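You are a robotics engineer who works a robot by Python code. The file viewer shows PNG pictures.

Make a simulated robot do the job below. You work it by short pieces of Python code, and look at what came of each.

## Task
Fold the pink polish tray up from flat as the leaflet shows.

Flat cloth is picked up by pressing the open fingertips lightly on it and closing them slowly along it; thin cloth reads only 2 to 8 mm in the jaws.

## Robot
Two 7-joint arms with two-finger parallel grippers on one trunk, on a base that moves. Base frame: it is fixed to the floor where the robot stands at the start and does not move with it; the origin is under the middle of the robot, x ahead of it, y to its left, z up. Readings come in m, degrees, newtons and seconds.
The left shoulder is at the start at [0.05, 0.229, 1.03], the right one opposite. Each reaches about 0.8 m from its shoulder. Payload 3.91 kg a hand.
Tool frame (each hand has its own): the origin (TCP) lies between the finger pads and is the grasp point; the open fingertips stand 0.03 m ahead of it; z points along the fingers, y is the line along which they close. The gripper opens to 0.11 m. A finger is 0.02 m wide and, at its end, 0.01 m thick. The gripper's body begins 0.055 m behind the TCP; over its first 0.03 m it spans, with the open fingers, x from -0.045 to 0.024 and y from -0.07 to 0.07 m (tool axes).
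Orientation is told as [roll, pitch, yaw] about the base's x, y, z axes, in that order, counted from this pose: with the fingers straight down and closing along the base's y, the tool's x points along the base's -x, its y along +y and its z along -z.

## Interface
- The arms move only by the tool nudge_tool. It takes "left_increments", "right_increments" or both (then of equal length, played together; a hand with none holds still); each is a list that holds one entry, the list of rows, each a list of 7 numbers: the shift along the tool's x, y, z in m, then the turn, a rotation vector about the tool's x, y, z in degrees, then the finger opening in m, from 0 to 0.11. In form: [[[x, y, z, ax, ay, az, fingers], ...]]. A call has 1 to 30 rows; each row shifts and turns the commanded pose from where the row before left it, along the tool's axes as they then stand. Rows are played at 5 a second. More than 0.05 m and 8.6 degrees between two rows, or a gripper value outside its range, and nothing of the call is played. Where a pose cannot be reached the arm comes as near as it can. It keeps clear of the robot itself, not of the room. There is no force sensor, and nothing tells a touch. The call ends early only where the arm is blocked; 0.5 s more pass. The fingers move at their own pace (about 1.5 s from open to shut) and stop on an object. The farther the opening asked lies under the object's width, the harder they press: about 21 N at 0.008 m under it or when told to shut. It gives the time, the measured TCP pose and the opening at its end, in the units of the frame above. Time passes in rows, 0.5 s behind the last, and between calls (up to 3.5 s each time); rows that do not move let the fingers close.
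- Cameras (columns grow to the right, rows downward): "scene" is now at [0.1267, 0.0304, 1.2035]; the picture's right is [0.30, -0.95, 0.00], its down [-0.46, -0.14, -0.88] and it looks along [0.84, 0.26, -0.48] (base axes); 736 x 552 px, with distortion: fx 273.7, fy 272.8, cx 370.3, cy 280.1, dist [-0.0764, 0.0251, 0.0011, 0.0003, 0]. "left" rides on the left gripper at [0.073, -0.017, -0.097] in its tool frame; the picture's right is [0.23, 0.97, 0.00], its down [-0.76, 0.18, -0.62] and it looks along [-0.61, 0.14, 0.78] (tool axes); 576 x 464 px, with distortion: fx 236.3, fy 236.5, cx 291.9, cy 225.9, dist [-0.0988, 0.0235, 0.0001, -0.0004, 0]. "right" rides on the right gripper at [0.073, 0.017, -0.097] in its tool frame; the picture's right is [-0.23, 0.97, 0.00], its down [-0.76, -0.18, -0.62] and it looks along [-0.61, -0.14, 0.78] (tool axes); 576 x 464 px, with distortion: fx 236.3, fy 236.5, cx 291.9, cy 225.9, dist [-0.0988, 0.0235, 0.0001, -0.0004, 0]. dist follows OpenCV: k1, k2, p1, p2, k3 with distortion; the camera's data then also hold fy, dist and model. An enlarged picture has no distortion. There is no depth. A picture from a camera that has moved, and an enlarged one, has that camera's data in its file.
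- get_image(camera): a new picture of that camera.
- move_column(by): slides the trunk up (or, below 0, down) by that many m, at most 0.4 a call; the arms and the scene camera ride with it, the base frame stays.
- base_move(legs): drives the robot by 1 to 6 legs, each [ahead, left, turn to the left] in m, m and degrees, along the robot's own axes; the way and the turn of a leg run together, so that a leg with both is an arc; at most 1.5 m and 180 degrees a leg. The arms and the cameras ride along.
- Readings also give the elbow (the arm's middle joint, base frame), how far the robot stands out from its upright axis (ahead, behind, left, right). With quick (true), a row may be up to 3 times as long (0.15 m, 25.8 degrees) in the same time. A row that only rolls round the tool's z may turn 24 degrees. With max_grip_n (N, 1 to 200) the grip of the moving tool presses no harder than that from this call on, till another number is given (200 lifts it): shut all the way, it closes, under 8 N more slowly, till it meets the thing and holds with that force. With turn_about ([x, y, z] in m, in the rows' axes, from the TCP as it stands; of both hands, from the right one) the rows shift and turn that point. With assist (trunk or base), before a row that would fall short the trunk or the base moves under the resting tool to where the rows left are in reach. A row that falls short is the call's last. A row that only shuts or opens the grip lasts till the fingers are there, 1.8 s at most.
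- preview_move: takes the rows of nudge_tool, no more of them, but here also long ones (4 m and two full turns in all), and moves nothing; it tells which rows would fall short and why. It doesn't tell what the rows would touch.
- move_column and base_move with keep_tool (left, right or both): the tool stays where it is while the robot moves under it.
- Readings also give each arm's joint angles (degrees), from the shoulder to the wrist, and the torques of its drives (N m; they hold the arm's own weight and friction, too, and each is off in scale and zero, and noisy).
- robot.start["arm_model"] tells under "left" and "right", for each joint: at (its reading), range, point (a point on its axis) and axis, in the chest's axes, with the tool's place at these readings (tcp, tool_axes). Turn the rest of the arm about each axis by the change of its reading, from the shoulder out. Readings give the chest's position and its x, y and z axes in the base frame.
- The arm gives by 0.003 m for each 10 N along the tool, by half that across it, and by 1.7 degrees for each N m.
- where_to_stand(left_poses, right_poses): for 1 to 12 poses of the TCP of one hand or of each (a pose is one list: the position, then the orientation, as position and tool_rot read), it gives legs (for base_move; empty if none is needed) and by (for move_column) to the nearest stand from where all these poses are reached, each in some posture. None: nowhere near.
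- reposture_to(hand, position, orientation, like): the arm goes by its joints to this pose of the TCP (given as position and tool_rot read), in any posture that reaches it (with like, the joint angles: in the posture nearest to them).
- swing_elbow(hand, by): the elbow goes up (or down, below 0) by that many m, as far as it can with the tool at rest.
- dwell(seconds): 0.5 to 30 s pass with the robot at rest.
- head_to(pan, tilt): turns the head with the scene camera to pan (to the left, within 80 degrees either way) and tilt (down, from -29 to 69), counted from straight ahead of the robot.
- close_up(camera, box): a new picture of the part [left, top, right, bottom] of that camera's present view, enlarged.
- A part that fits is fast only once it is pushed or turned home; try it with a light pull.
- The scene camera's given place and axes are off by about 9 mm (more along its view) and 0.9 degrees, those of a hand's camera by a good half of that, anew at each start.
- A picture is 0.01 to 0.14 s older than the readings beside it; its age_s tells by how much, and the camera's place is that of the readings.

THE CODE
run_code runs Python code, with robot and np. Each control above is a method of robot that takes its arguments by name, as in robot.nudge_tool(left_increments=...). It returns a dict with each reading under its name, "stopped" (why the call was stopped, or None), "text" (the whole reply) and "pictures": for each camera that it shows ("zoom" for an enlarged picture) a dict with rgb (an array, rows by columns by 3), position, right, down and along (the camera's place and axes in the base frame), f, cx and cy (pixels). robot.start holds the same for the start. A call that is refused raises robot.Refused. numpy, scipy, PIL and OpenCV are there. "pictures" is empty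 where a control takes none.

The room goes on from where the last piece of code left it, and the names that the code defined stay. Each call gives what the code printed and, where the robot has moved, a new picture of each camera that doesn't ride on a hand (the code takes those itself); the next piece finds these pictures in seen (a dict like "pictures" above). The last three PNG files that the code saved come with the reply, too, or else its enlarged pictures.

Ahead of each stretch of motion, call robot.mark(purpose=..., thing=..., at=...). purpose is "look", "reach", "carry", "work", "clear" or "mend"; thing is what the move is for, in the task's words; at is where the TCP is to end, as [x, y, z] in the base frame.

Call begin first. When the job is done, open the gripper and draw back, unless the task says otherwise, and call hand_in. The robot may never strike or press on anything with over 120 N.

Request:
begin()

```text
The code runs in /workdir/runs/start0.
time: 0.0
left_position: [0.4143, 0.3161, 1.0703]
left_tool_rot: [0.1, 0.0, 0.0]
left_width: 0.1103
left_joint angles: [122.6, 58.2, -90.2, 95.5, 111.1, -115.2, 42.1]
left_joint torques: [9.54, -3.41, 4.93, -1.96, -0.02, -0.15, -0.02]
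left_elbow: [0.202, 0.4836, 1.128]
right_position: [0.4077, -0.0829, 1.07]
right_tool_rot: [0.0, 0.0, 0.0]
right_width: 0.11
right_joint angles: [107.8, 24.4, -70.2, 93.1, -70.6, 115.2, -104.1]
right_joint torques: [13.49, 0.46, 5.63, -1.62, 0.15, 0.05, -0.02]
right_elbow: [0.3242, -0.34, 1.1251]
trunk travel left (down, up): [-0.25, 0.253]
robot x, y, heading: [-0.0018, 0.0002, 0.1]
stands out: [0.462, 0.295, 0.544, 0.408]
chest position: [-0.0006, 0.0007, 1.0301]
chest axes: [[1.0, 0.0, 0.0], [0.0, 1.0, 0.0], [0.0, 0.0, 1.0]]
head pan, tilt: [17.3, 28.9]
at 0 s; pictures: scene
```

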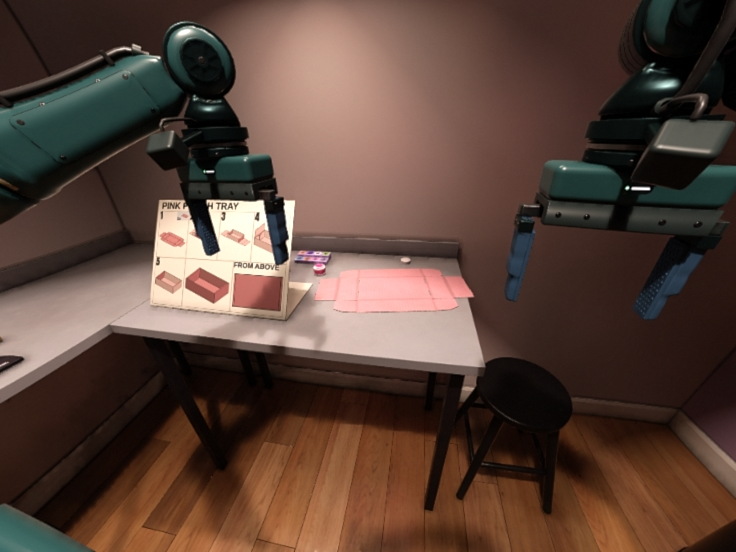

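```python
from PIL import Image
import json
def save(p,name):
    Image.fromarray(p['rgb']).save(name)
r=robot.close_up(camera='scene',box=[140,190,310,330]); save(r['pictures']['zoom'],'a.png')
print({k:v for k,v in r['pictures']['zoom'].items() if k!='rgb'}, r['pictures']['zoom']['rgb'].shape)
r=robot.close_up(camera='scene',box=[300,230,490,340]); save(r['pictures']['zoom'],'b.png')
r=robot.get_image(camera='left'); save(r['pictures']['left'],'c.png')
print(robot.start.keys())
print(robot.start['arm_model'])
```

```text
{'position': array([0.1267, 0.0304, 1.2035]), 'right': array([ 0.2979, -0.9546,  0.    ]), 'down': array([-0.4619, -0.1442, -0.8751]), 'along': array([ 0.8354,  0.2607, -0.4839]), 'f': 1020.1, 'cx': 932.7, 'cy': 355.6, 'age_s': 0.119} (550, 736, 3)
dict_keys(['stopped', 'text', 'time', 'left_position', 'left_tool_rot', 'left_width', 'left_joint angles', 'left_joint torques', 'left_elbow', 'right_position', 'right_tool_rot', 'right_width', 'right_joint angles', 'right_joint torques', 'right_elbow', 'trunk travel left (down, up)', 'robot x, y, heading', 'stands out', 'chest position', 'chest axes', 'head pan, tilt', 'pictures', 'arm_model'])
{'left': {'at': [122.62, 58.23, -90.23, 95.54, 111.15, -115.17, 42.06], 'range': [[-66.0, 170.0], [-23.0, 147.0], [-147.0, 147.0], [2.0, 144.0], [-164.0, 164.0], [-115.0, 115.0], [-172.0, 172.0]], 'point': [[0.05, 0.1646, 0.0], [0.05, 0.229, 0.0], [0.0912, 0.3081, 0.0264], [0.2019, 0.482, 0.0971], [0.2766, 0.4397, 0.1444], [0.4137, 0.3161, 0.2312], [0.4137, 0.3161, 0.1762]], 'axis': [[0.0, -1.0, 0.0], [-0.539, 0.0, 0.8423], [-0.4435, -0.8501, -0.2838], [0.5361, 0.0021, -0.8441], [-0.6721, 0.6062, -0.4253], [-0.6698, -0.7425, 0.0001], [0.0, 0.0001, 1.0]], 'slides': [False, False, False, False, False, False, False], 'tcp':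 [0.4137, 0.316, 0.0412], 'tool_axes': [[-1.0, -0.0002, 0.0], [-0.0002, 1.0, -0.0001], [0.0, -0.0001, -1.0]]}, 'right': {'at': [107.77, 24.44, -70.24, 93.08, -70.57, 115.16, -104.11], 'range': [[-66.0, 170.0], [-23.0, 147.0], [-147.0, 147.0], [2.0, 144.0], [-164.0, 164.0], [-115.0, 115.0], [-172.0, 172.0]], 'point': [[0.05, -0.1646, 0.0], [0.05, -0.229, 0.0], [0.1306, -0.2675, 0.0258], [0.3241, -0.3401, 0.0949], [0.3629, -0.2632, 0.1418], [0.4079, -0.0842, 0.2285], [0.4079, -0.0842, 0.1735]], 'axis': [[0.0, -1.0, 0.0], [0.3052, 0.0, -0.9523], [0.8669, -0.4138, 0.2778], [-0.4204, -0.3078, 0.8535], [0.2207, 0.8778, 0.4252], [-0.9698, 0.2438, 0.0], [0.0, 0.0, -1.0]], 'slides': [False, False, False, False, False, False, False], 'tcp': [0.4079, -0.0841, 0.0385], 'tool_axes': [[-1.0, 0.0, 0.0], [0.0, 1.0, 0.0], [0.0, 0.0, -1.0]]}}
at 0 s; pictures: a.png, b.png, c.png
```

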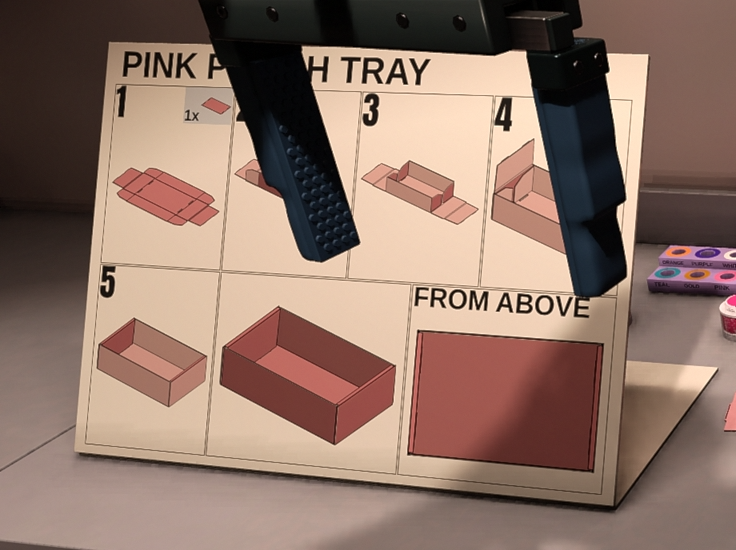

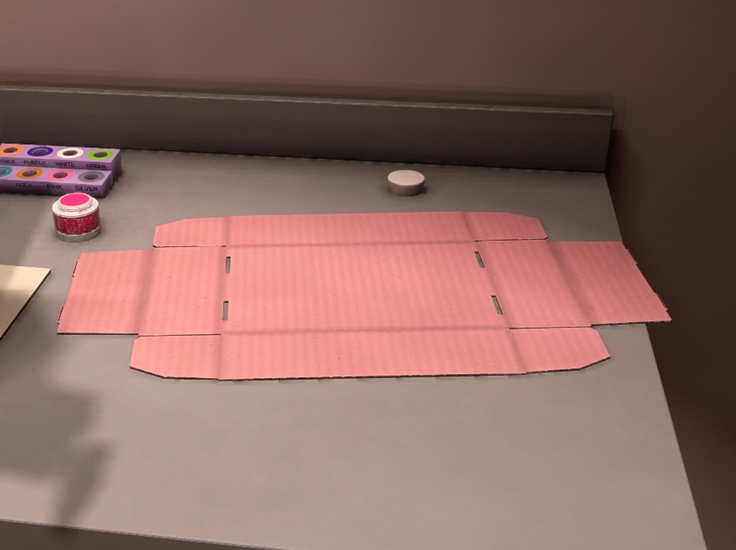

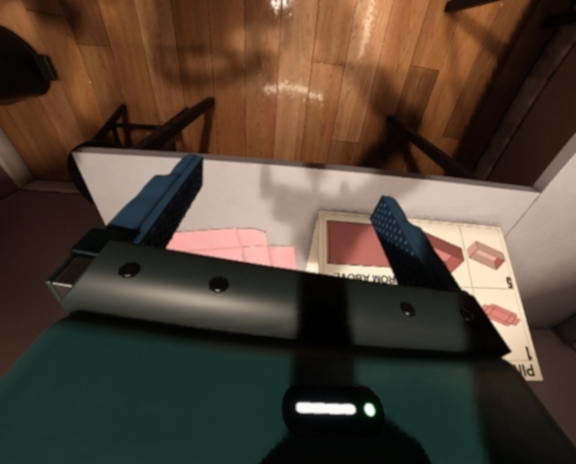

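```python
r=robot.close_up(camera='scene',box=[152,205,252,265]); save(r['pictures']['zoom'],'a.png')
r=robot.close_up(camera='scene',box=[210,205,300,270]); save(r['pictures']['zoom'],'b.png')
r=robot.close_up(camera='scene',box=[148,250,290,320]); save(r['pictures']['zoom'],'c.png')
```

```text
at 0 s; pictures: a.png, b.png, c.png
```

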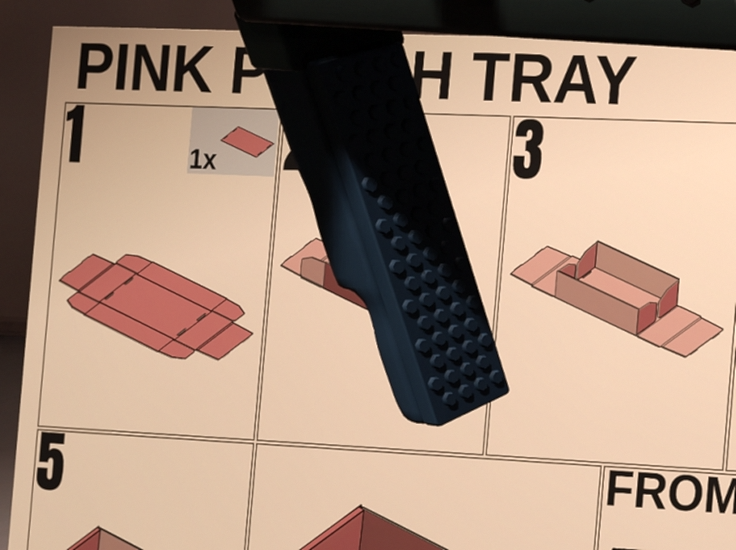

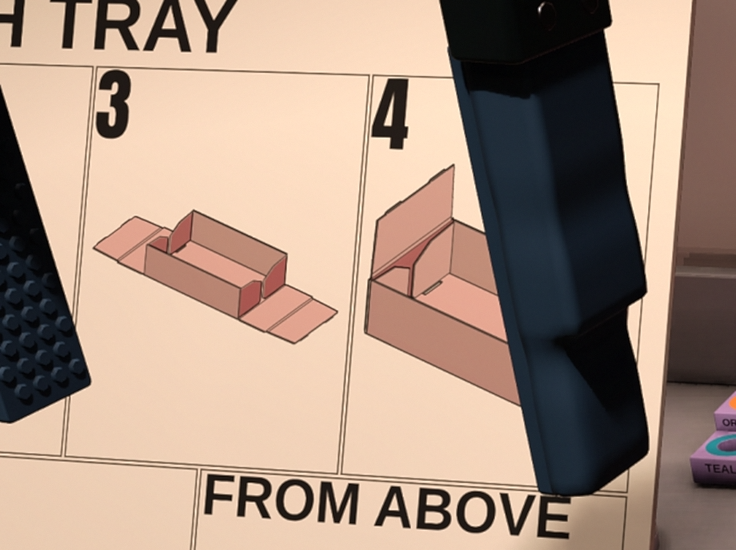

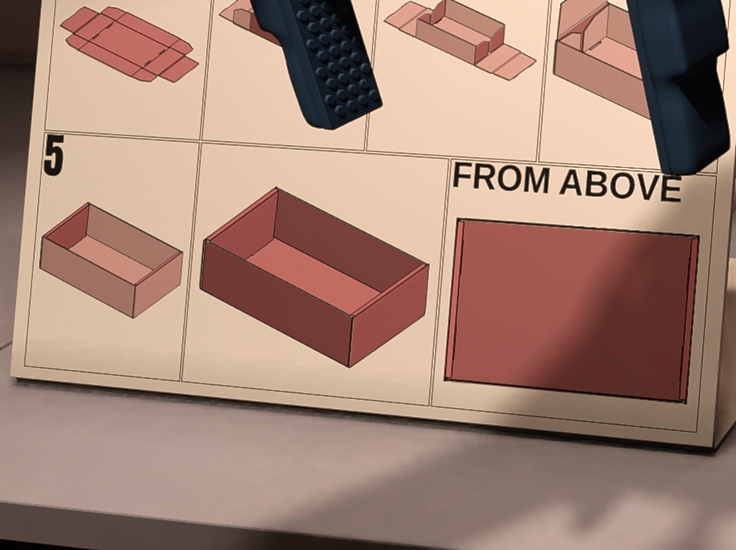

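```python
r=robot.get_image(camera='right'); save(r['pictures']['right'],'a.png')
r=robot.close_up(camera='scene',box=[305,255,405,325]); save(r['pictures']['zoom'],'b.png'); zL=r['pictures']['zoom']
r=robot.close_up(camera='scene',box=[390,255,490,325]); save(r['pictures']['zoom'],'c.png'); zR=r['pictures']['zoom']
```

```text
at 0 s; pictures: a.png, b.png, c.png
```

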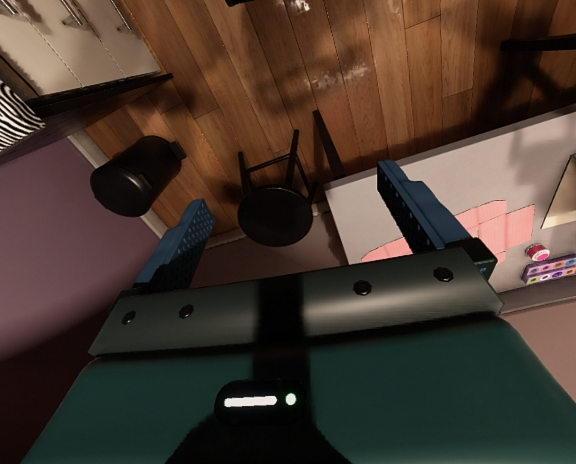

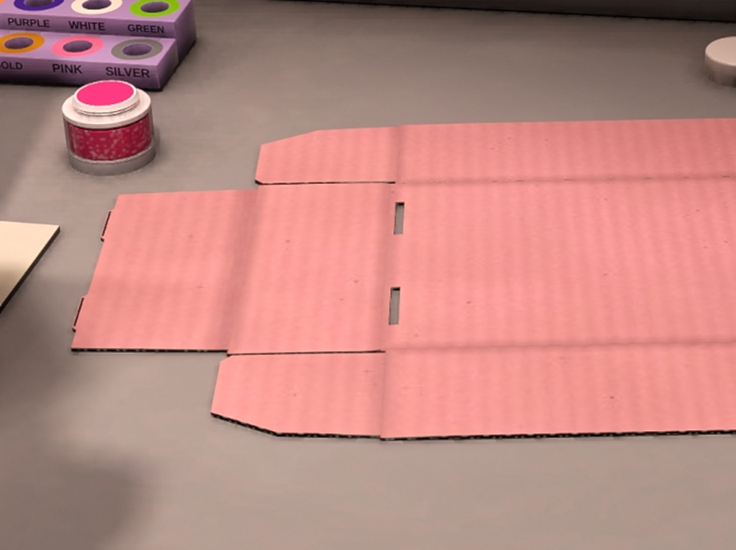

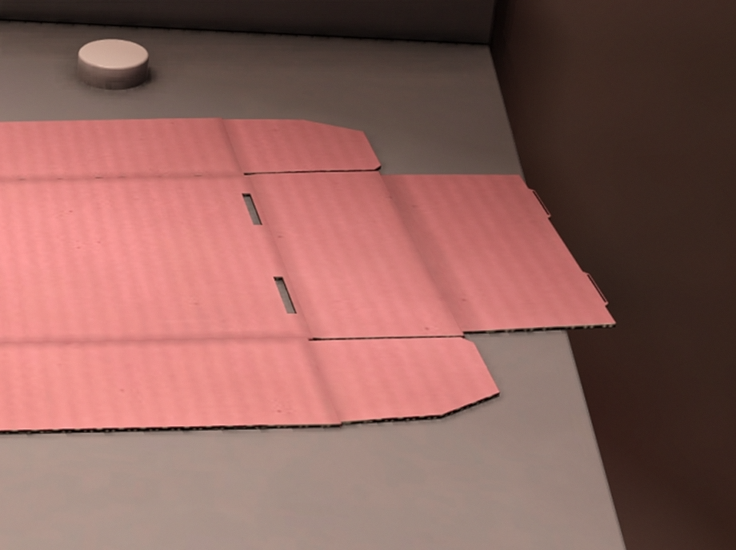

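```python
import cv2
def ray(p,u,v):
    if 'dist' in p and p['dist'] is not None:
        K=np.array([[p['f'],0,p['cx']],[0,p.get('fy',p['f']),p['cy']],[0,0,1.]])
        x,y=cv2.undistortPointsIter(np.array([[[u,v]]],float),K,np.array(p['dist'],float),None,None,(3,50,1e-10))[0,0]
    else:
        x=(u-p['cx'])/p['f']; y=(v-p['cy'])/p['f']
    d=np.array(p['along'])+x*np.array(p['right'])+y*np.array(p['down'])
    return np.array(p['position'],float), d/np.linalg.norm(d)
def onz(p,u,v,z):
    o,d=ray(p,u,v); return o+d*(z-o[2])/d[2]
def tri(obs):
    A=np.zeros((3,3));b=np.zeros(3);R=[]
    for p,u,v in obs:
        o,d=ray(p,u,v);M=np.eye(3)-np.outer(d,d);A+=M;b+=M@o;R.append((o,M))
    X=np.linalg.solve(A,b)
    return X,[round(float(np.linalg.norm(M@(X-o))),4) for o,M in R]
def proj(p,X):
    X=np.atleast_2d(np.array(X,float))-np.array(p['position'])
    c=np.stack([X@np.array(p['right']),X@np.array(p['down']),X@np.array(p['along'])],1)
    x=c[:,0]/c[:,2];y=c[:,1]/c[:,2]
    if 'dist' in p and p['dist'] is not None:
        k1,k2,p1,p2,k3=p['dist'];r2=x*x+y*y;k=1+k1*r2+k2*r2**2+k3*r2**3
        x,y=x*k+2*p1*x*y+p2*(r2+2*x*x),y*k+p1*(r2+2*y*y)+2*p2*x*y
    return np.stack([p['f']*x+p['cx'],p.get('fy',p['f'])*y+p['cy']],1)
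def zoom(cam,box,name):
    p=robot.close_up(camera=cam,box=box)['pictures']['zoom']; save(p,name); return p
np.set_printoptions(precision=4,suppress=True,linewidth=160)
zr=zoom('right',[440,170,576,290],'a.png')
zl=zoom('left',[160,190,330,290],'b.png')
zr2=zoom('right',[310,170,450,275],'c.png')
print({k:v for k,v in robot.start['pictures']['scene'].items() if k!='rgb'})
```

```text
{'position': array([0.1267, 0.0304, 1.2035]), 'right': array([ 0.2979, -0.9546,  0.    ]), 'down': array([-0.4619, -0.1442, -0.8751]), 'along': array([ 0.8354,  0.2607, -0.4839]), 'f': 273.7, 'cx': 370.3, 'cy': 280.1, 'fy': 272.8, 'dist': array([-0.0764,  0.0251,  0.0011,  0.0003,  0.    ]), 'model': 'radial', 'age_s': 0.119}
at 0 s; pictures: a.png, b.png, c.png
```

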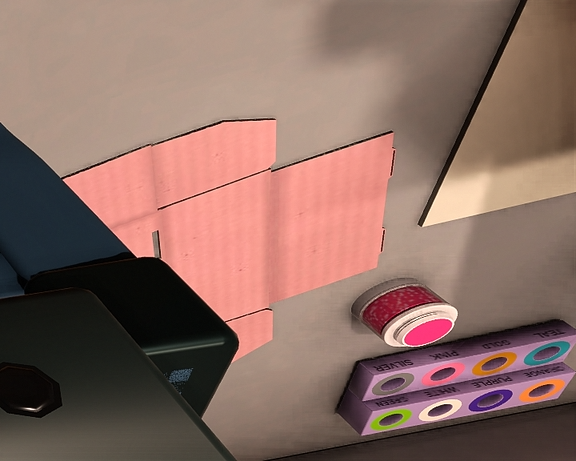

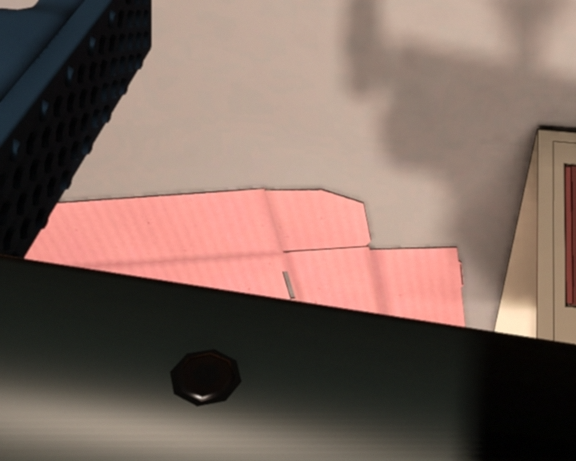

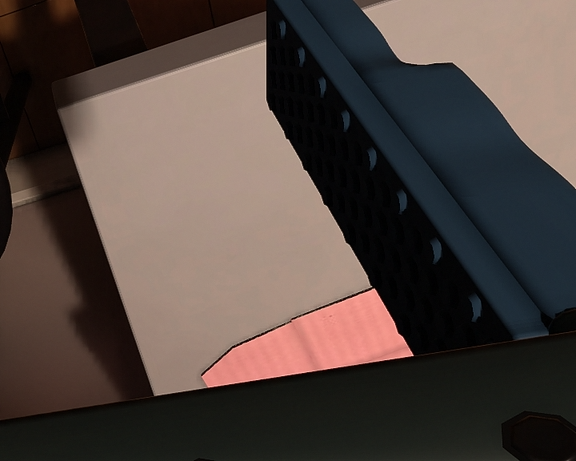

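```python
pts={'innerL_near':[(zL,72,348),(zr,394,132),(zl,457,247)],
'earNL_tip':[(zL,211,412),(zr,276,120),(zl,363,202)],
'earNL_ch':[(zL,277,433),(zr,224,122),(zl,323,189)],
'slitNL':[(zL,384,351),(zr,158,209),(zl,285,252)],
'innerL_far':[(zL,119,195),(zr,377,267)],
'earNR_tip':[(zR,499,392),(zr2,202,376)],
'earNR_ch':[(zR,443,414),(zr2,234,347)],
}
for k,o in pts.items():
    print(k,*tri(o))
    if len(o)==3: print('    ',tri(o[1:]),tri(o[:2]),tri([o[0],o[2]]))
```

```text
innerL_near [0.7044 0.3859 0.7723] [0.0073, 0.003, 0.0046]
     (array([0.7043, 0.3905, 0.7696]), [0.0001, 0.0001]) (array([0.6836, 0.365 , 0.7918]), [0.0001, 0.0001]) (array([0.718 , 0.3904, 0.7612]), [0.0051, 0.0051])
earNL_tip [0.6783 0.3152 0.7736] [0.0076, 0.003, 0.0049]
     (array([0.6778, 0.3194, 0.771 ]), [0.0004, 0.0004]) (array([0.6578, 0.2966, 0.7943]), [0.0002, 0.0002]) (array([0.6898, 0.3172, 0.7637]), [0.0055, 0.0055])
earNL_ch [0.6741 0.2876 0.7726] [0.0081, 0.0034, 0.005]
     (array([0.6734, 0.292 , 0.7701]), [0.0003, 0.0003]) (array([0.6519, 0.269 , 0.7953]), [0.0003, 0.0003]) (array([0.6861, 0.2889, 0.7622]), [0.0057, 0.0057])
slitNL [0.7357 0.2688 0.773 ] [0.0089, 0.0045, 0.0049]
     (array([0.7349, 0.2733, 0.7704]), [0.0007, 0.0007]) (array([0.7045, 0.2479, 0.7999]), [0.0003, 0.0003]) (array([0.7526, 0.2699, 0.7607]), [0.0056, 0.0056])
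innerL_far [0.7929 0.3992 0.7934] [0.001, 0.001]
earNR_tip [ 0.7116 -0.0098  0.831 ] [0.0017, 0.0017]
earNR_ch [0.6947 0.0073 0.8299] [0.0018, 0.0018]
at 0 s; pictures: none, as the robot has not moved
```

```python
Z=0.771
L=dict(inNL=(72,348),inFL=(119,195),earNLtip=(211,412),earNLch=(277,433),wallNL=(382,436),slitNL=(384,351),slitNLo=(228,354),slitFL=(395,182),slitFLo=(257,183),earFLtip=(260,144),earFLch=(320,130),wallFL=(400,125),
 slotNa=(390,288),slotNb=(398,324),slotFa=(396,202),slotFb=(403,234),jar=(110,160))
R_=dict(inNR=(615,322),inFR=(522,176),earNRtip=(499,392),earNRch=(443,414),wallNR=(341,424),slitNR=(310,339),slitNRo=(463,335),slitFR=(245,174),slitFRo=(380,169),earFRtip=(363,131),earFRch=(307,120),wallFR=(219,118),
 slotNa=(274,277),slotNb=(297,313),slotFa=(243,194),slotFb=(262,224),lid=(114,78),tableFR=(490,44),tableR=(626,549))
for k,(u,v) in L.items(): print(k,onz(zL,u,v,Z))
for k,(u,v) in R_.items(): print(k,onz(zR,u,v,Z))
s0=robot.start['pictures']['scene']
for k,(u,v) in dict(tNR=(484,366),tNL=(111,324),leafR=(286,320),leafL=(151,305),leafback=(312,283),stool=(523,395)).items(): print(k,onz(s0,u,v,Z))
print(onz(zr2,58,108,Z))
```

```text
inNL [0.7118 0.3819 0.771 ]
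inFL [0.8311 0.4205 0.771 ]
earNLtip [0.6878 0.3116 0.771 ]
earNLch [0.6827 0.2829 0.771 ]
wallNL [0.6925 0.2452 0.771 ]
slitNL [0.7464 0.2638 0.771 ]
slitNLo [0.7262 0.3215 0.771 ]
slitFL [0.8796 0.3064 0.771 ]
slitFLo [0.8601 0.3658 0.771 ]
earFLtip [0.8962 0.3796 0.771 ]
earFLch [0.9182 0.358  0.771 ]
wallFL [0.9346 0.3233 0.771 ]
slotNa [0.7919 0.2775 0.771 ]
slotNb [0.7667 0.2651 0.771 ]
slotFa [0.862  0.2997 0.771 ]
slotFb [0.8359 0.2872 0.771 ]
jar [0.8605 0.4397 0.771 ]
inNR [ 0.8693 -0.0612  0.771 ]
inFR [ 0.9893 -0.0228  0.771 ]
earNRtip [ 0.803  -0.0174  0.771 ]
earNRch [0.7814 0.0024 0.771 ]
wallNR [0.7633 0.0387 0.771 ]
slitNR [0.8194 0.0561 0.771 ]
slitNRo [ 0.8407 -0.0025  0.771 ]
slitFR [0.953  0.0999 0.771 ]
slitFRo [0.9767 0.0405 0.771 ]
earFRtip [1.0144 0.0513 0.771 ]
earFRch [1.0184 0.0785 0.771 ]
wallFR [1.0077 0.1199 0.771 ]
slotNa [0.8637 0.0758 0.771 ]
slotNb [0.8376 0.0633 0.771 ]
slotFa [0.9333 0.0982 0.771 ]
slotFb [0.908  0.0864 0.771 ]
lid [1.0376 0.1776 0.771 ]
tableFR [ 1.1382 -0.0041  0.771 ]
tableR [ 0.7174 -0.0616  0.771 ]
tNR [ 0.5869 -0.0768  0.771 ]
tNL [0.4415 0.8461 0.771 ]
leafR [0.6029 0.4087 0.771 ]
leafL [0.5409 0.8286 0.771 ]
leafback [0.7991 0.4366 0.771 ]
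stool [ 0.5303 -0.1457  0.771 ]
[ 0.572  -0.0576  0.771 ]
at 0 s; pictures: none, as the robot has not moved
```

```python
f1=zoom('scene',[470,195,570,310],'a.png')
f2=zoom('scene',[620,215,720,330],'b.png')
f3=zoom('scene',[420,275,480,320],'c.png')
```

```text
at 0 s; pictures: a.png, b.png, c.png
```

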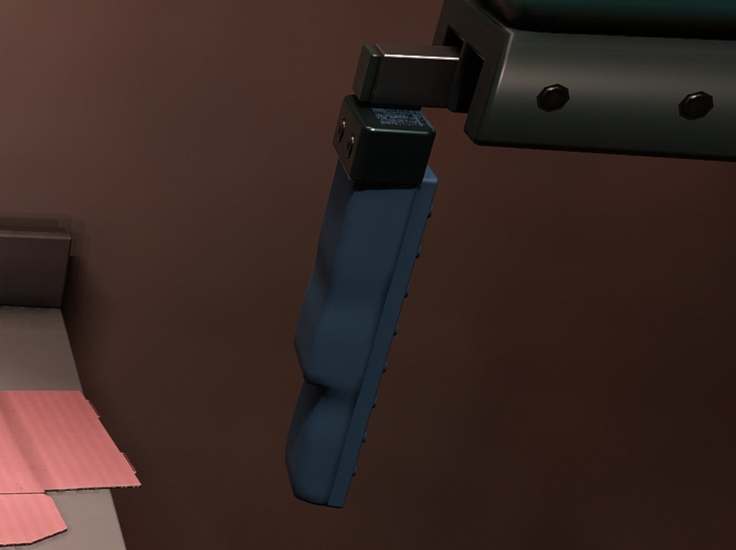

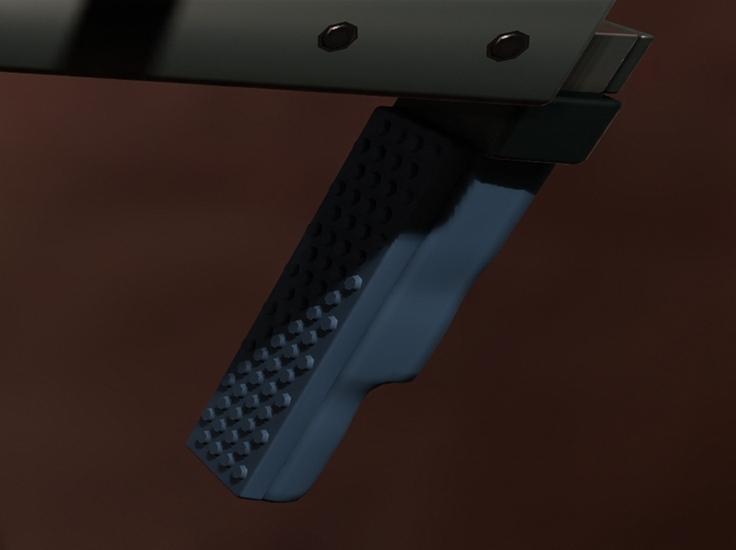

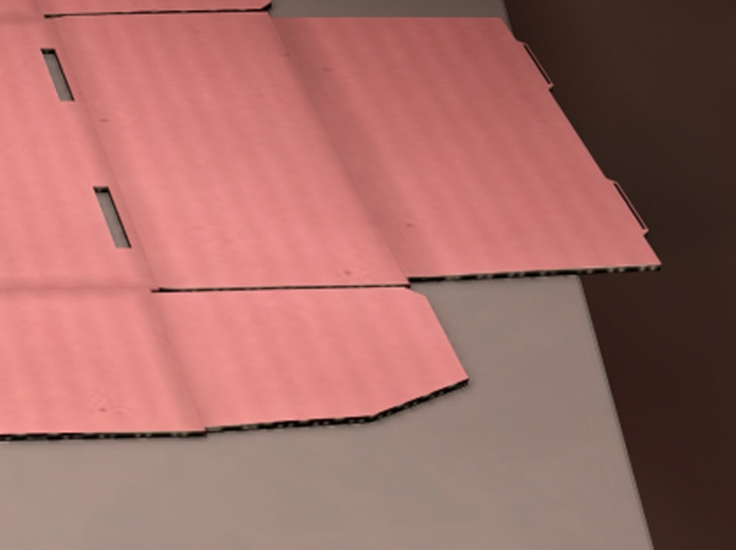

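```python
robot.mark(purpose='look',thing='pink polish tray',at=[0.85,0.18,0.77])
r=robot.head_to(pan=0,tilt=52)
print(r['text'])
s1=robot.get_image(camera='scene')['pictures']['scene']
print({k:v for k,v in s1.items() if k!='rgb'})
```

```text
time: 1.3
left_position: [0.4143, 0.3161, 1.0703]
left_tool_rot: [0.1, 0.0, 0.0]
left_width: 0.1103
left_joint angles: [122.6, 58.2, -90.2, 95.5, 111.2, -115.2, 42.1]
left_joint torques: [9.37, -3.33, 5.21, -2.35, -0.01, -0.14, -0.02]
left_elbow: [0.202, 0.4836, 1.128]
right_position: [0.4077, -0.0829, 1.07]
right_tool_rot: [0.0, 0.0, 0.0]
right_width: 0.11
right_joint angles: [107.8, 24.4, -70.2, 93.1, -70.6, 115.2, -104.1]
right_joint torques: [13.61, 0.26, 5.92, -1.97, 0.07, 0.02, -0.05]
right_elbow: [0.3242, -0.34, 1.1251]
trunk travel left (down, up): [-0.25, 0.253]
robot x, y, heading: [-0.0018, 0.0002, 0.1]
stands out: [0.462, 0.295, 0.544, 0.408]
chest position: [-0.0006, 0.0007, 1.0301]
chest axes: [[1.0, 0.0, 0.0], [0.0, 1.0, 0.0], [0.0, 0.0, 1.0]]
head pan, tilt: [0.0, 51.9]
{'position': array([ 0.1123, -0.    ,  1.1659]), 'right': array([ 0.0002, -1.    ,  0.    ]), 'down': array([-0.7871, -0.0001, -0.6169]), 'along': array([ 0.6169,  0.0001, -0.7871]), 'f': 273.7, 'cx': 370.3, 'cy': 280.1, 'fy': 272.8, 'dist': array([-0.0764,  0.0251,  0.0011,  0.0003,  0.    ]), 'model': 'radial', 'age_s': 0.117}
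at 1 s; pictures: scene
```

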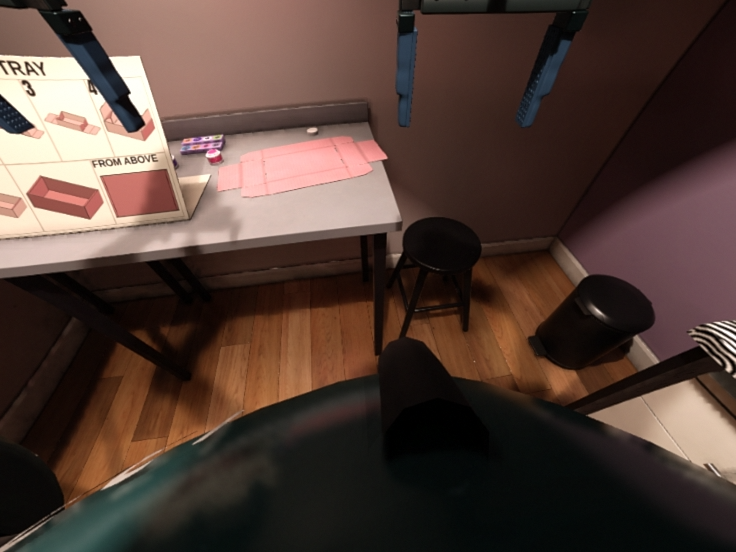

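```python
z=zoom('scene',[40,70,180,170],'a.png')
pr=robot.get_image(camera='right')['pictures']['right']; pl=robot.get_image(camera='left')['pictures']['left']
z=zoom('right',[130,0,400,200],'b.png')
for nm,p in (('r',pr),('l',pl)):
    for u in (0,100,235,300,400,575): print(nm,u,onz(p,u,0,0),onz(p,u,0,0.3))
print('leg',onz(s1,378,353,0),onz(s0,428,508,0),onz(pr,316,112,0),onz(pl,212,100,0))
print('legL',onz(s1,186,378,0),onz(s0,222,467,0),onz(pl,390,120,0))
print('stool',tri([(s1,441,243),(pr,275,215)]))
print('other table', onz(s1,570,407,0), onz(s1,700,350,0.75))
s1z=zoom('scene',[205,110,405,230],'c.png')
```

```text
r 0 [-0.0704 -1.0987  0.    ] [ 0.0337 -0.8333  0.3   ]
r 100 [ 0.0039 -0.7371  0.    ] [ 0.0889 -0.5647  0.3   ]
r 235 [ 0.1344 -0.2383  0.    ] [ 0.1859 -0.1943  0.3   ]
r 300 [ 0.1922 -0.001   0.    ] [ 0.2288 -0.0181  0.3   ]
r 400 [ 0.2709  0.3691 -0.    ] [0.2872 0.2568 0.3   ]
r 575 [0.4219 1.0146 0.    ] [0.3994 0.7363 0.3   ]
l 0 [ 0.436  -0.8064  0.    ] [ 0.4112 -0.5225  0.3   ]
l 100 [ 0.3416 -0.449   0.    ] [ 0.3411 -0.2569  0.3   ]
l 235 [0.2365 0.0566 0.    ] [0.263  0.1188 0.3   ]
l 300 [0.1826 0.2952 0.    ] [0.2229 0.2962 0.3   ]
l 400 [0.0883 0.6624 0.    ] [0.1529 0.569  0.3   ]
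l 575 [-0.0638  1.309   0.    ] [0.0398 1.0495 0.3   ]
leg [ 0.6087 -0.0345  0.    ] [ 0.6073 -0.0422  0.    ] [ 0.6078 -0.0152  0.    ] [ 0.6148 -0.0089  0.    ]
legL [0.4836 0.8027 0.    ] [0.49  0.788 0.   ] [0.508  0.8227 0.    ]
stool (array([ 0.7672, -0.2301,  0.5324]), [0.0045, 0.0045])
other table [ 0.3641 -0.8186  0.    ] [ 0.289  -0.5564  0.75  ]
at 1 s; pictures: a.png, b.png, c.png
```

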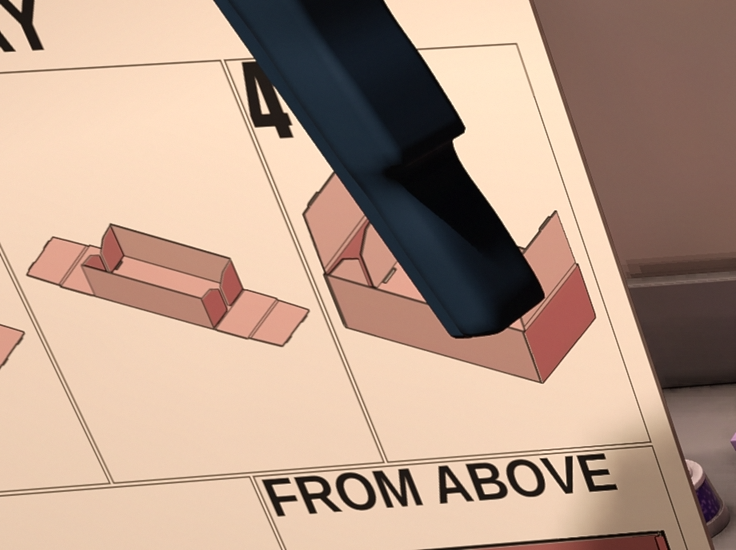

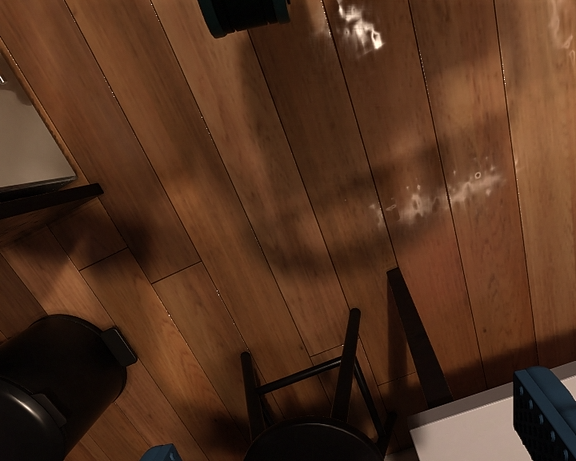

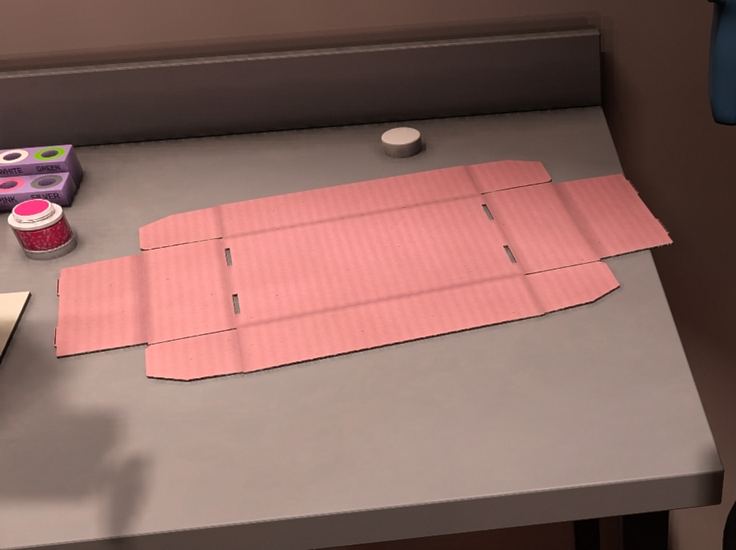

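```python
from scipy.spatial.transform import Rotation as Rot
from scipy.optimize import least_squares
R0=np.diag([-1.,1,-1])
def rpy2R(a): return Rot.from_euler('xyz',a,degrees=True).as_matrix()@R0
def R2rpy(R): return Rot.from_matrix(R@R0.T).as_euler('xyz',degrees=True)
def rv(v): return Rot.from_rotvec(np.radians(np.array(v,float))).as_matrix()
AM=robot.start['arm_model']
def fk(h,q,full=False):
    m=AM[h];R=np.eye(3);t=np.zeros(3);P=[];A=[]
    for i in range(7):
        a=np.array(m['axis'][i]);a=a/np.linalg.norm(a);p=np.array(m['point'][i])
        P.append(R@p+t);A.append(R@a)
        Ri=rv(a*(q[i]-m['at'][i]))
        t=R@(p-Ri@p)+t;R=R@Ri
    p=R@np.array(m['tcp'])+t;Rt=R@np.array(m['tool_axes']).T
    return (p,Rt,np.array(P),np.array(A)) if full else (p,Rt)
def ik(h,p,R,q0,w=0.0005):
    lo=np.array(AM[h]['range'])[:,0];hi=np.array(AM[h]['range'])[:,1]
    def f(q):
        pp,RR=fk(h,q)
        return np.r_[(pp-p)*100,Rot.from_matrix(RR@R.T).as_rotvec()*20,(q-q0)*w]
    s=least_squares(f,np.clip(q0,lo+.01,hi-.01),bounds=(lo,hi))
    return s.x,np.linalg.norm(s.fun[:3])/100,np.degrees(np.linalg.norm(s.fun[3:6])/20)
print('leaf TL',tri([(s0,158,200),(pl,541,380)]))
print('leaf BL',tri([(s0,151,305),(pl,508,225)]))
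print('leaf BR',tri([(s0,286,320),(s1,189,219),(pl,319,210)]))
print('leaf TR',tri([(s0,296,201),(s1,141,55)]))
for zz in (0.98,1.0,1.02): print(onz(s0,296,201,zz),onz(s1,141,55,zz))
print('table', onz(pl,74,152,.77),onz(pl,535,192,.77),onz(pl,300,168,.77),onz(zr2,58,108,.77),onz(pr,575,110,.77))
```

```text
leaf TL (array([0.6915, 0.8593, 1.0389]), [0.0002, 0.0002])
leaf BL (array([0.5272, 0.8219, 0.7855]), [0.0119, 0.0119])
leaf BR (array([0.5961, 0.4121, 0.7748]), [0.007, 0.0034, 0.0047])
leaf TR (array([0.6778, 0.3831, 1.0617]), [0.0021, 0.0021])
[1.003  0.5878 0.98  ] [1.1095 0.6796 0.98  ]
[0.9246 0.5379 1.    ] [1.0022 0.6065 1.    ]
[0.8462 0.488  1.02  ] [0.8949 0.5334 1.02  ]
table [ 0.5703 -0.0582  0.77  ] [0.4431 0.8498 0.77  ] [0.5146 0.3556 0.77  ] [ 0.5726 -0.0576  0.77  ] [0.5094 0.3778 0.77  ]
at 1 s; pictures: none, as the robot has not moved
```

```python
def Rz(a): return rv([0,0,a])
def ikpath(h,poses,q0,n=6):
    p0,Ra=fk(h,q0);q=np.array(q0,float);out=[]
    for p,R in poses:
        w=Rot.from_matrix(R@Ra.T).as_rotvec()
        for t in np.linspace(0,1,n+1)[1:]:
            q,e,ea=ik(h,p0+(p-p0)*t,Rot.from_rotvec(w*t).as_matrix()@Ra,q)
        out.append((q.round(0),round(e,4),round(ea,1),fk(h,q,True)[2][3].round(3)));p0,Ra=p,R
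    return out
for cz in (1.03,1.12):
    print('chest',cz)
    c=np.array([0,0,cz])
    PL=[(np.array([0.595,0.127,0.80]),rpy2R([0,0,-80])),(np.array([0.405,0.05,0.80]),rpy2R([0,0,-90])),(np.array([0.405,0.17,0.82]),rpy2R([0,0,-90])),(np.array([0.405,0.25,0.80]),rpy2R([0,0,0])),(np.array([0.405,0.10,0.82]),rpy2R([0,0,0]))]
    for o in ikpath('left',[(p-c,R) for p,R in PL],AM['left']['at']): print('L',*o)
    PR=[(np.array([0.27,-0.06,0.79]),rv([0,-40,0])@rpy2R([0,0,90])),(np.array([0.40,-0.06,0.84]),rpy2R([0,0,90])),(np.array([0.50,-0.06,0.80]),rpy2R([0,0,90])),(np.array([0.33,-0.17,0.82]),rpy2R([0,0,90])),(np.array([0.405,-0.25,0.80]),rpy2R([0,0,0])),(np.array([0.405,-0.10,0.82]),rpy2R([0,0,0]))]
    for o in ikpath('right',[(p-c,R) for p,R in PR],AM['right']['at']): print('R',*o)
```

```text
chest 1.03
L [ 89.  17. -97.  57.  94. -83. -41.] 0.0 0.0 [ 0.352  0.301 -0.006]
L [ 91.  25. -99. 106.  89. -82.  -9.] 0.0 0.0 [0.34  0.34  0.004]
L [ 95.  46. -99. 115.  90. -83. -21.] 0.0 0.0 [0.278 0.44  0.015]
L [  93.   60. -101.  116.   87.  -82.   56.] 0.0 0.0 [0.224 0.486 0.005]
L [ 93.  34. -98. 111.  91. -84.  77.] 0.0 0.0 [0.318 0.386 0.013]
R [  78.   12. -110.  144. -144.  115. -140.] 0.0062 1.4 [ 0.349 -0.275 -0.071]
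R [ 103.   25. -104.  116.  -90.   79. -172.] 0.0196 10.4 [ 0.334 -0.341  0.059]
R [ 116.   12. -133.  103.  -90.   48. -172.] 0.0309 19.7 [ 0.331 -0.278  0.122]
R [ 136.   26. -147.  138.  -90.   42. -172.] 0.017 8.6 [ 0.259 -0.356  0.192]
R [ 112.   55. -124.  116.  -86.   70. -124.] 0.0 0.0 [ 0.231 -0.474  0.06 ]
R [ 109.   30. -116.  111.  -80.   69. -105.] 0.0 0.0 [ 0.315 -0.368  0.083]
chest 1.12
L [  81.   14. -100.   50.   91.  -75.  -43.] 0.0 0.0 [ 0.351  0.285 -0.052]
L [  83.   23. -105.  101.   80.  -74.   -9.] 0.0 0.0 [ 0.341  0.33  -0.043]
L [  87.   44. -107.  112.   80.  -73.  -21.] 0.0 0.0 [ 0.286  0.431 -0.02 ]
L [  82.   57. -104.  111.   77.  -72.   57.] 0.0 0.0 [ 0.234  0.477 -0.032]
L [  82.   33. -101.  107.   79.  -78.   77.] 0.0 0.0 [ 0.319  0.38  -0.041]
R [  81.    5. -133.  135. -153.  101. -125.] 0.0 0.0 [ 0.355 -0.239 -0.06 ]
R [ 112.   13. -133.  113.  -90.   49. -172.] 0.0126 7.8 [ 0.339 -0.283  0.101]
R [ 111.    2. -147.   97.  -91.   32. -172.] 0.0243 16.5 [ 0.346 -0.228  0.095]
R [ 117.   28. -147.  130. -102.   43. -172.] 0.0065 3.5 [ 0.307 -0.363  0.112]
R [ 113.   41. -147.  111.  -86.   46. -121.] 0.0 0.0 [ 0.277 -0.426  0.078]
R [ 109.   19. -135.  107.  -81.   49. -103.] 0.0 0.0 [ 0.335 -0.319  0.084]
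at 1 s; pictures: none, as the robot has not moved
```

```python
robot.mark(purpose='reach',thing='pink polish tray',at=[0.84,0.25,0.80])
r=robot.base_move(legs=[[0.240,0.022,7.9]])
print(r['text'])
st=r
s2=robot.get_image(camera='scene')['pictures']['scene']
l2=robot.get_image(camera='left')['pictures']['left']; save(l2,'a.png')
r2=robot.get_image(camera='right')['pictures']['right']; save(r2,'b.png')
```

```text
time: 3.3
left_position: [0.6004, 0.4105, 1.0716]
left_tool_rot: [0.1, 0.1, 8.1]
left_width: 0.1103
left_joint angles: [122.6, 58.2, -90.2, 95.5, 111.2, -115.2, 42.1]
left_joint torques: [9.83, -2.97, 5.0, -2.23, -0.02, -0.14, -0.04]
left_elbow: [0.3673, 0.5477, 1.1257]
right_position: [0.6499, 0.0134, 1.0679]
right_tool_rot: [0.1, 0.0, 8.0]
right_width: 0.11
right_joint angles: [107.8, 24.4, -70.2, 93.1, -70.6, 115.2, -104.1]
right_joint torques: [13.4, 0.85, 5.59, -1.84, 0.11, -0.01, -0.04]
right_elbow: [0.6007, -0.2509, 1.1263]
trunk travel left (down, up): [-0.25, 0.253]
robot x, y, heading: [0.2348, 0.039, 7.9]
stands out: [0.462, 0.295, 0.544, 0.408]
chest position: [0.2354, 0.0393, 1.0309]
chest axes: [[0.9902, 0.1395, -0.0003], [-0.1395, 0.9902, -0.0001], [0.0003, 0.0001, 1.0]]
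head pan, tilt: [0.0, 51.9]
at 3 s; pictures: scene, a.png, b.png
```

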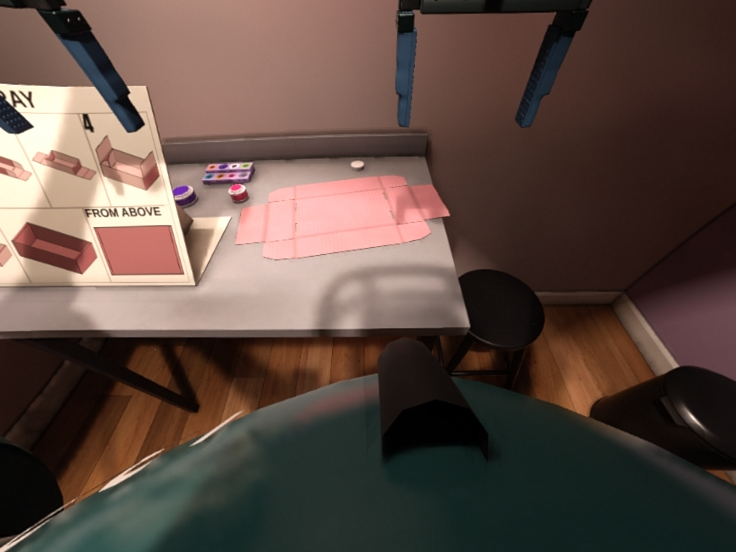

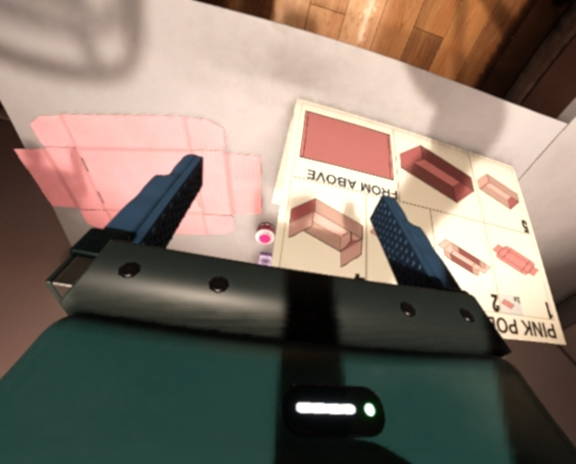

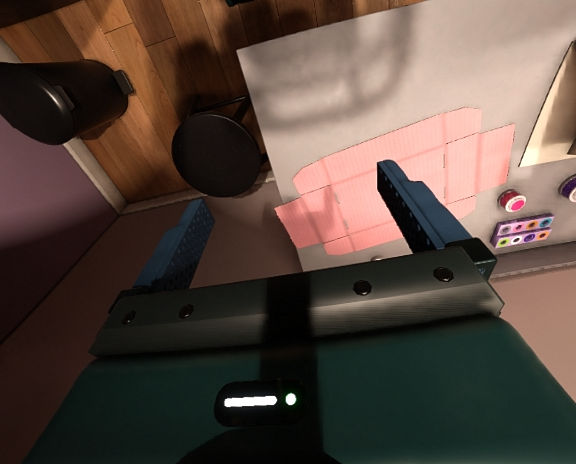

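```python
s2L=zoom('scene',[225,170,350,265],'a.png')
s2R=zoom('scene',[340,160,465,255],'b.png')
z=zoom('left',[270,170,570,330],'c.png')
```

```text
at 3 s; pictures: a.png, b.png, c.png
```

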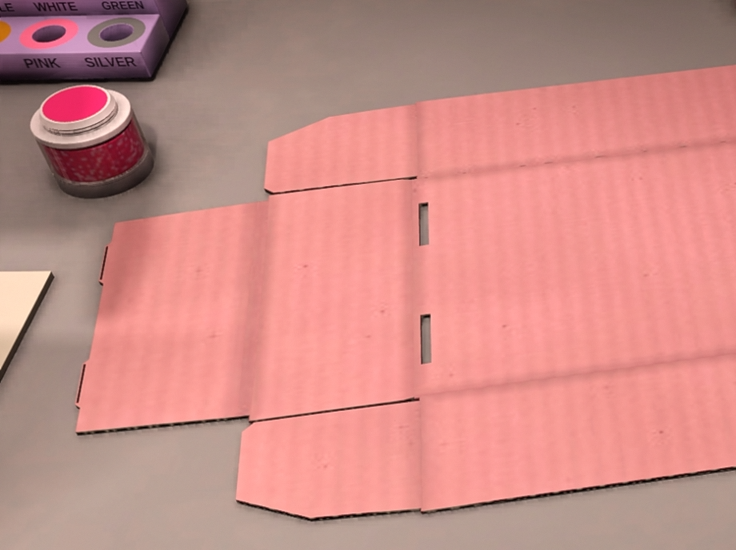

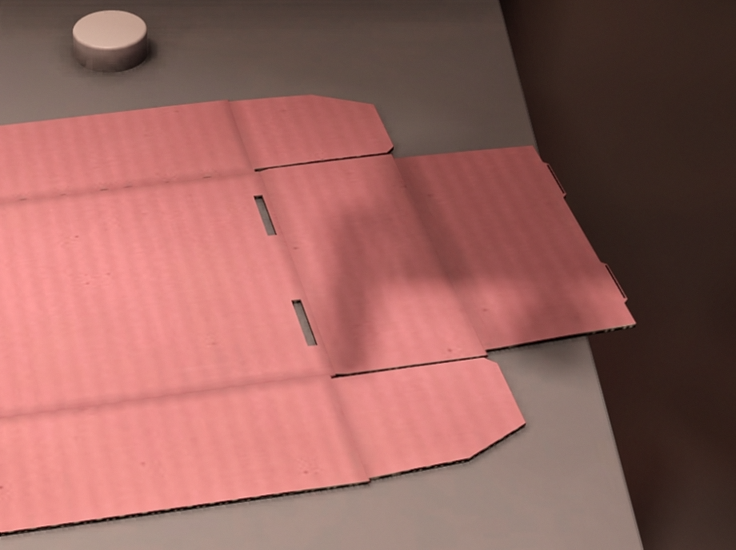

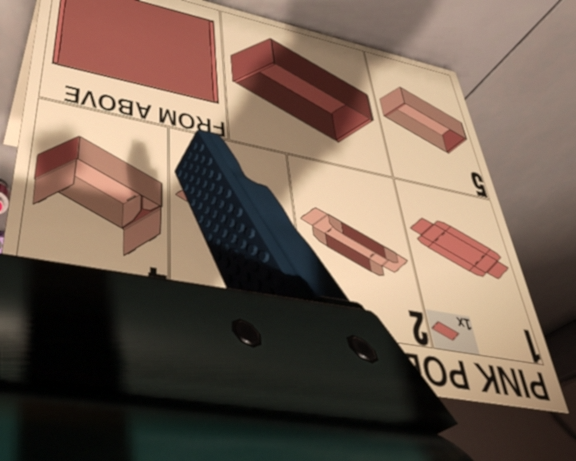

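```python
r2L=zoom('right',[410,95,540,215],'a.png')
r2R=zoom('right',[265,145,395,265],'b.png')
l2R=zoom('left',[5,105,135,225],'c.png')
```

```text
at 3 s; pictures: a.png, b.png, c.png
```

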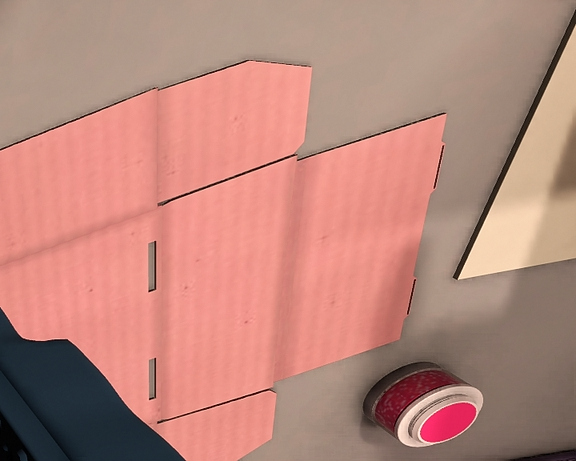

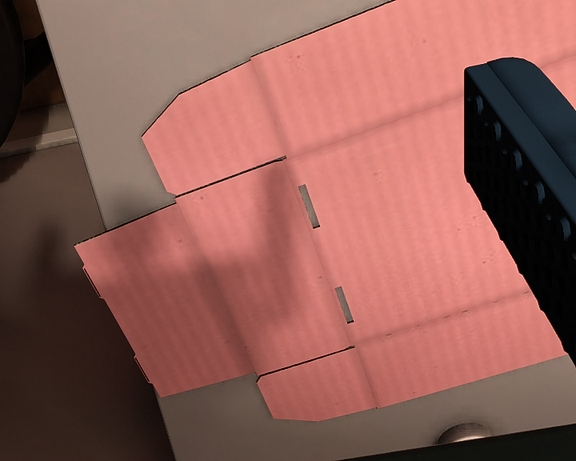

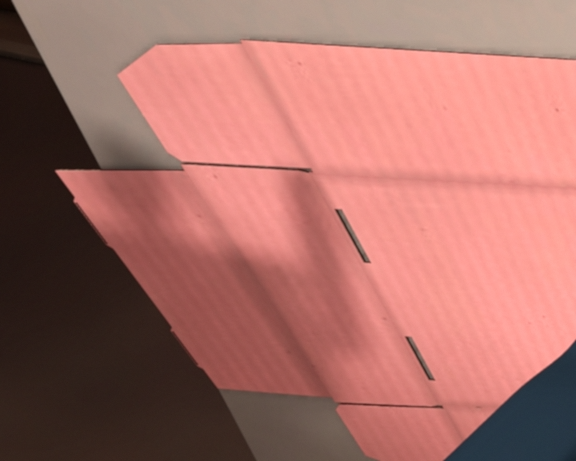

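```python
l2L=zoom('left',[165,110,305,250],'a.png')
s2fa=zoom('scene',[375,70,555,140],'b.png')
s2fb=zoom('scene',[0,80,160,150],'c.png')
```

```text
at 3 s; pictures: a.png, b.png, c.png
```

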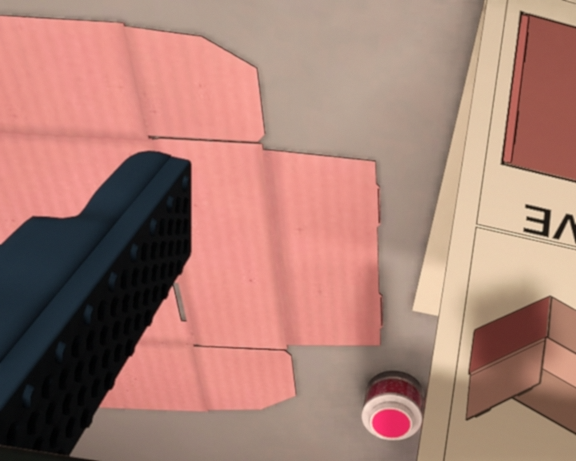

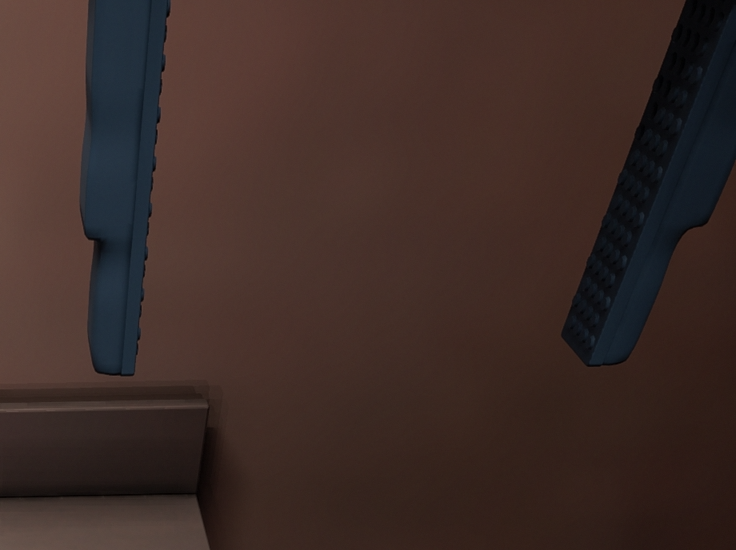

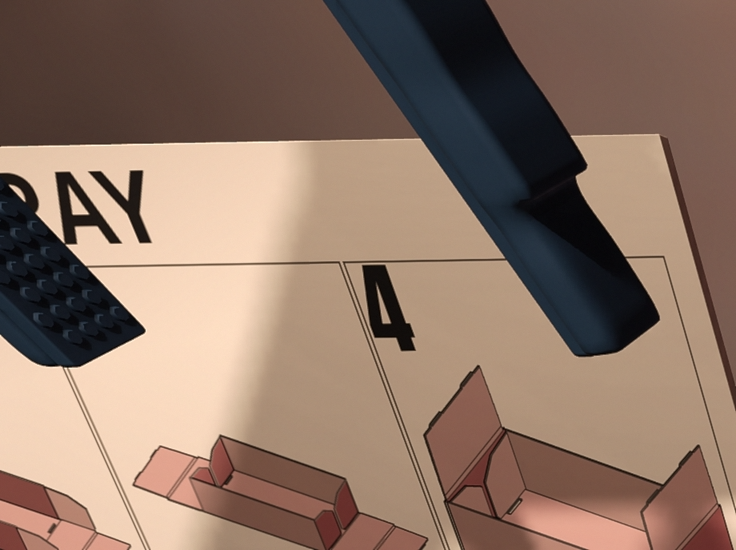

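```python
r2f=zoom('right',[165,180,245,250],'a.png')
l2f=zoom('left',[350,175,430,245],'b.png')
```

```text
at 3 s; pictures: a.png, b.png
```

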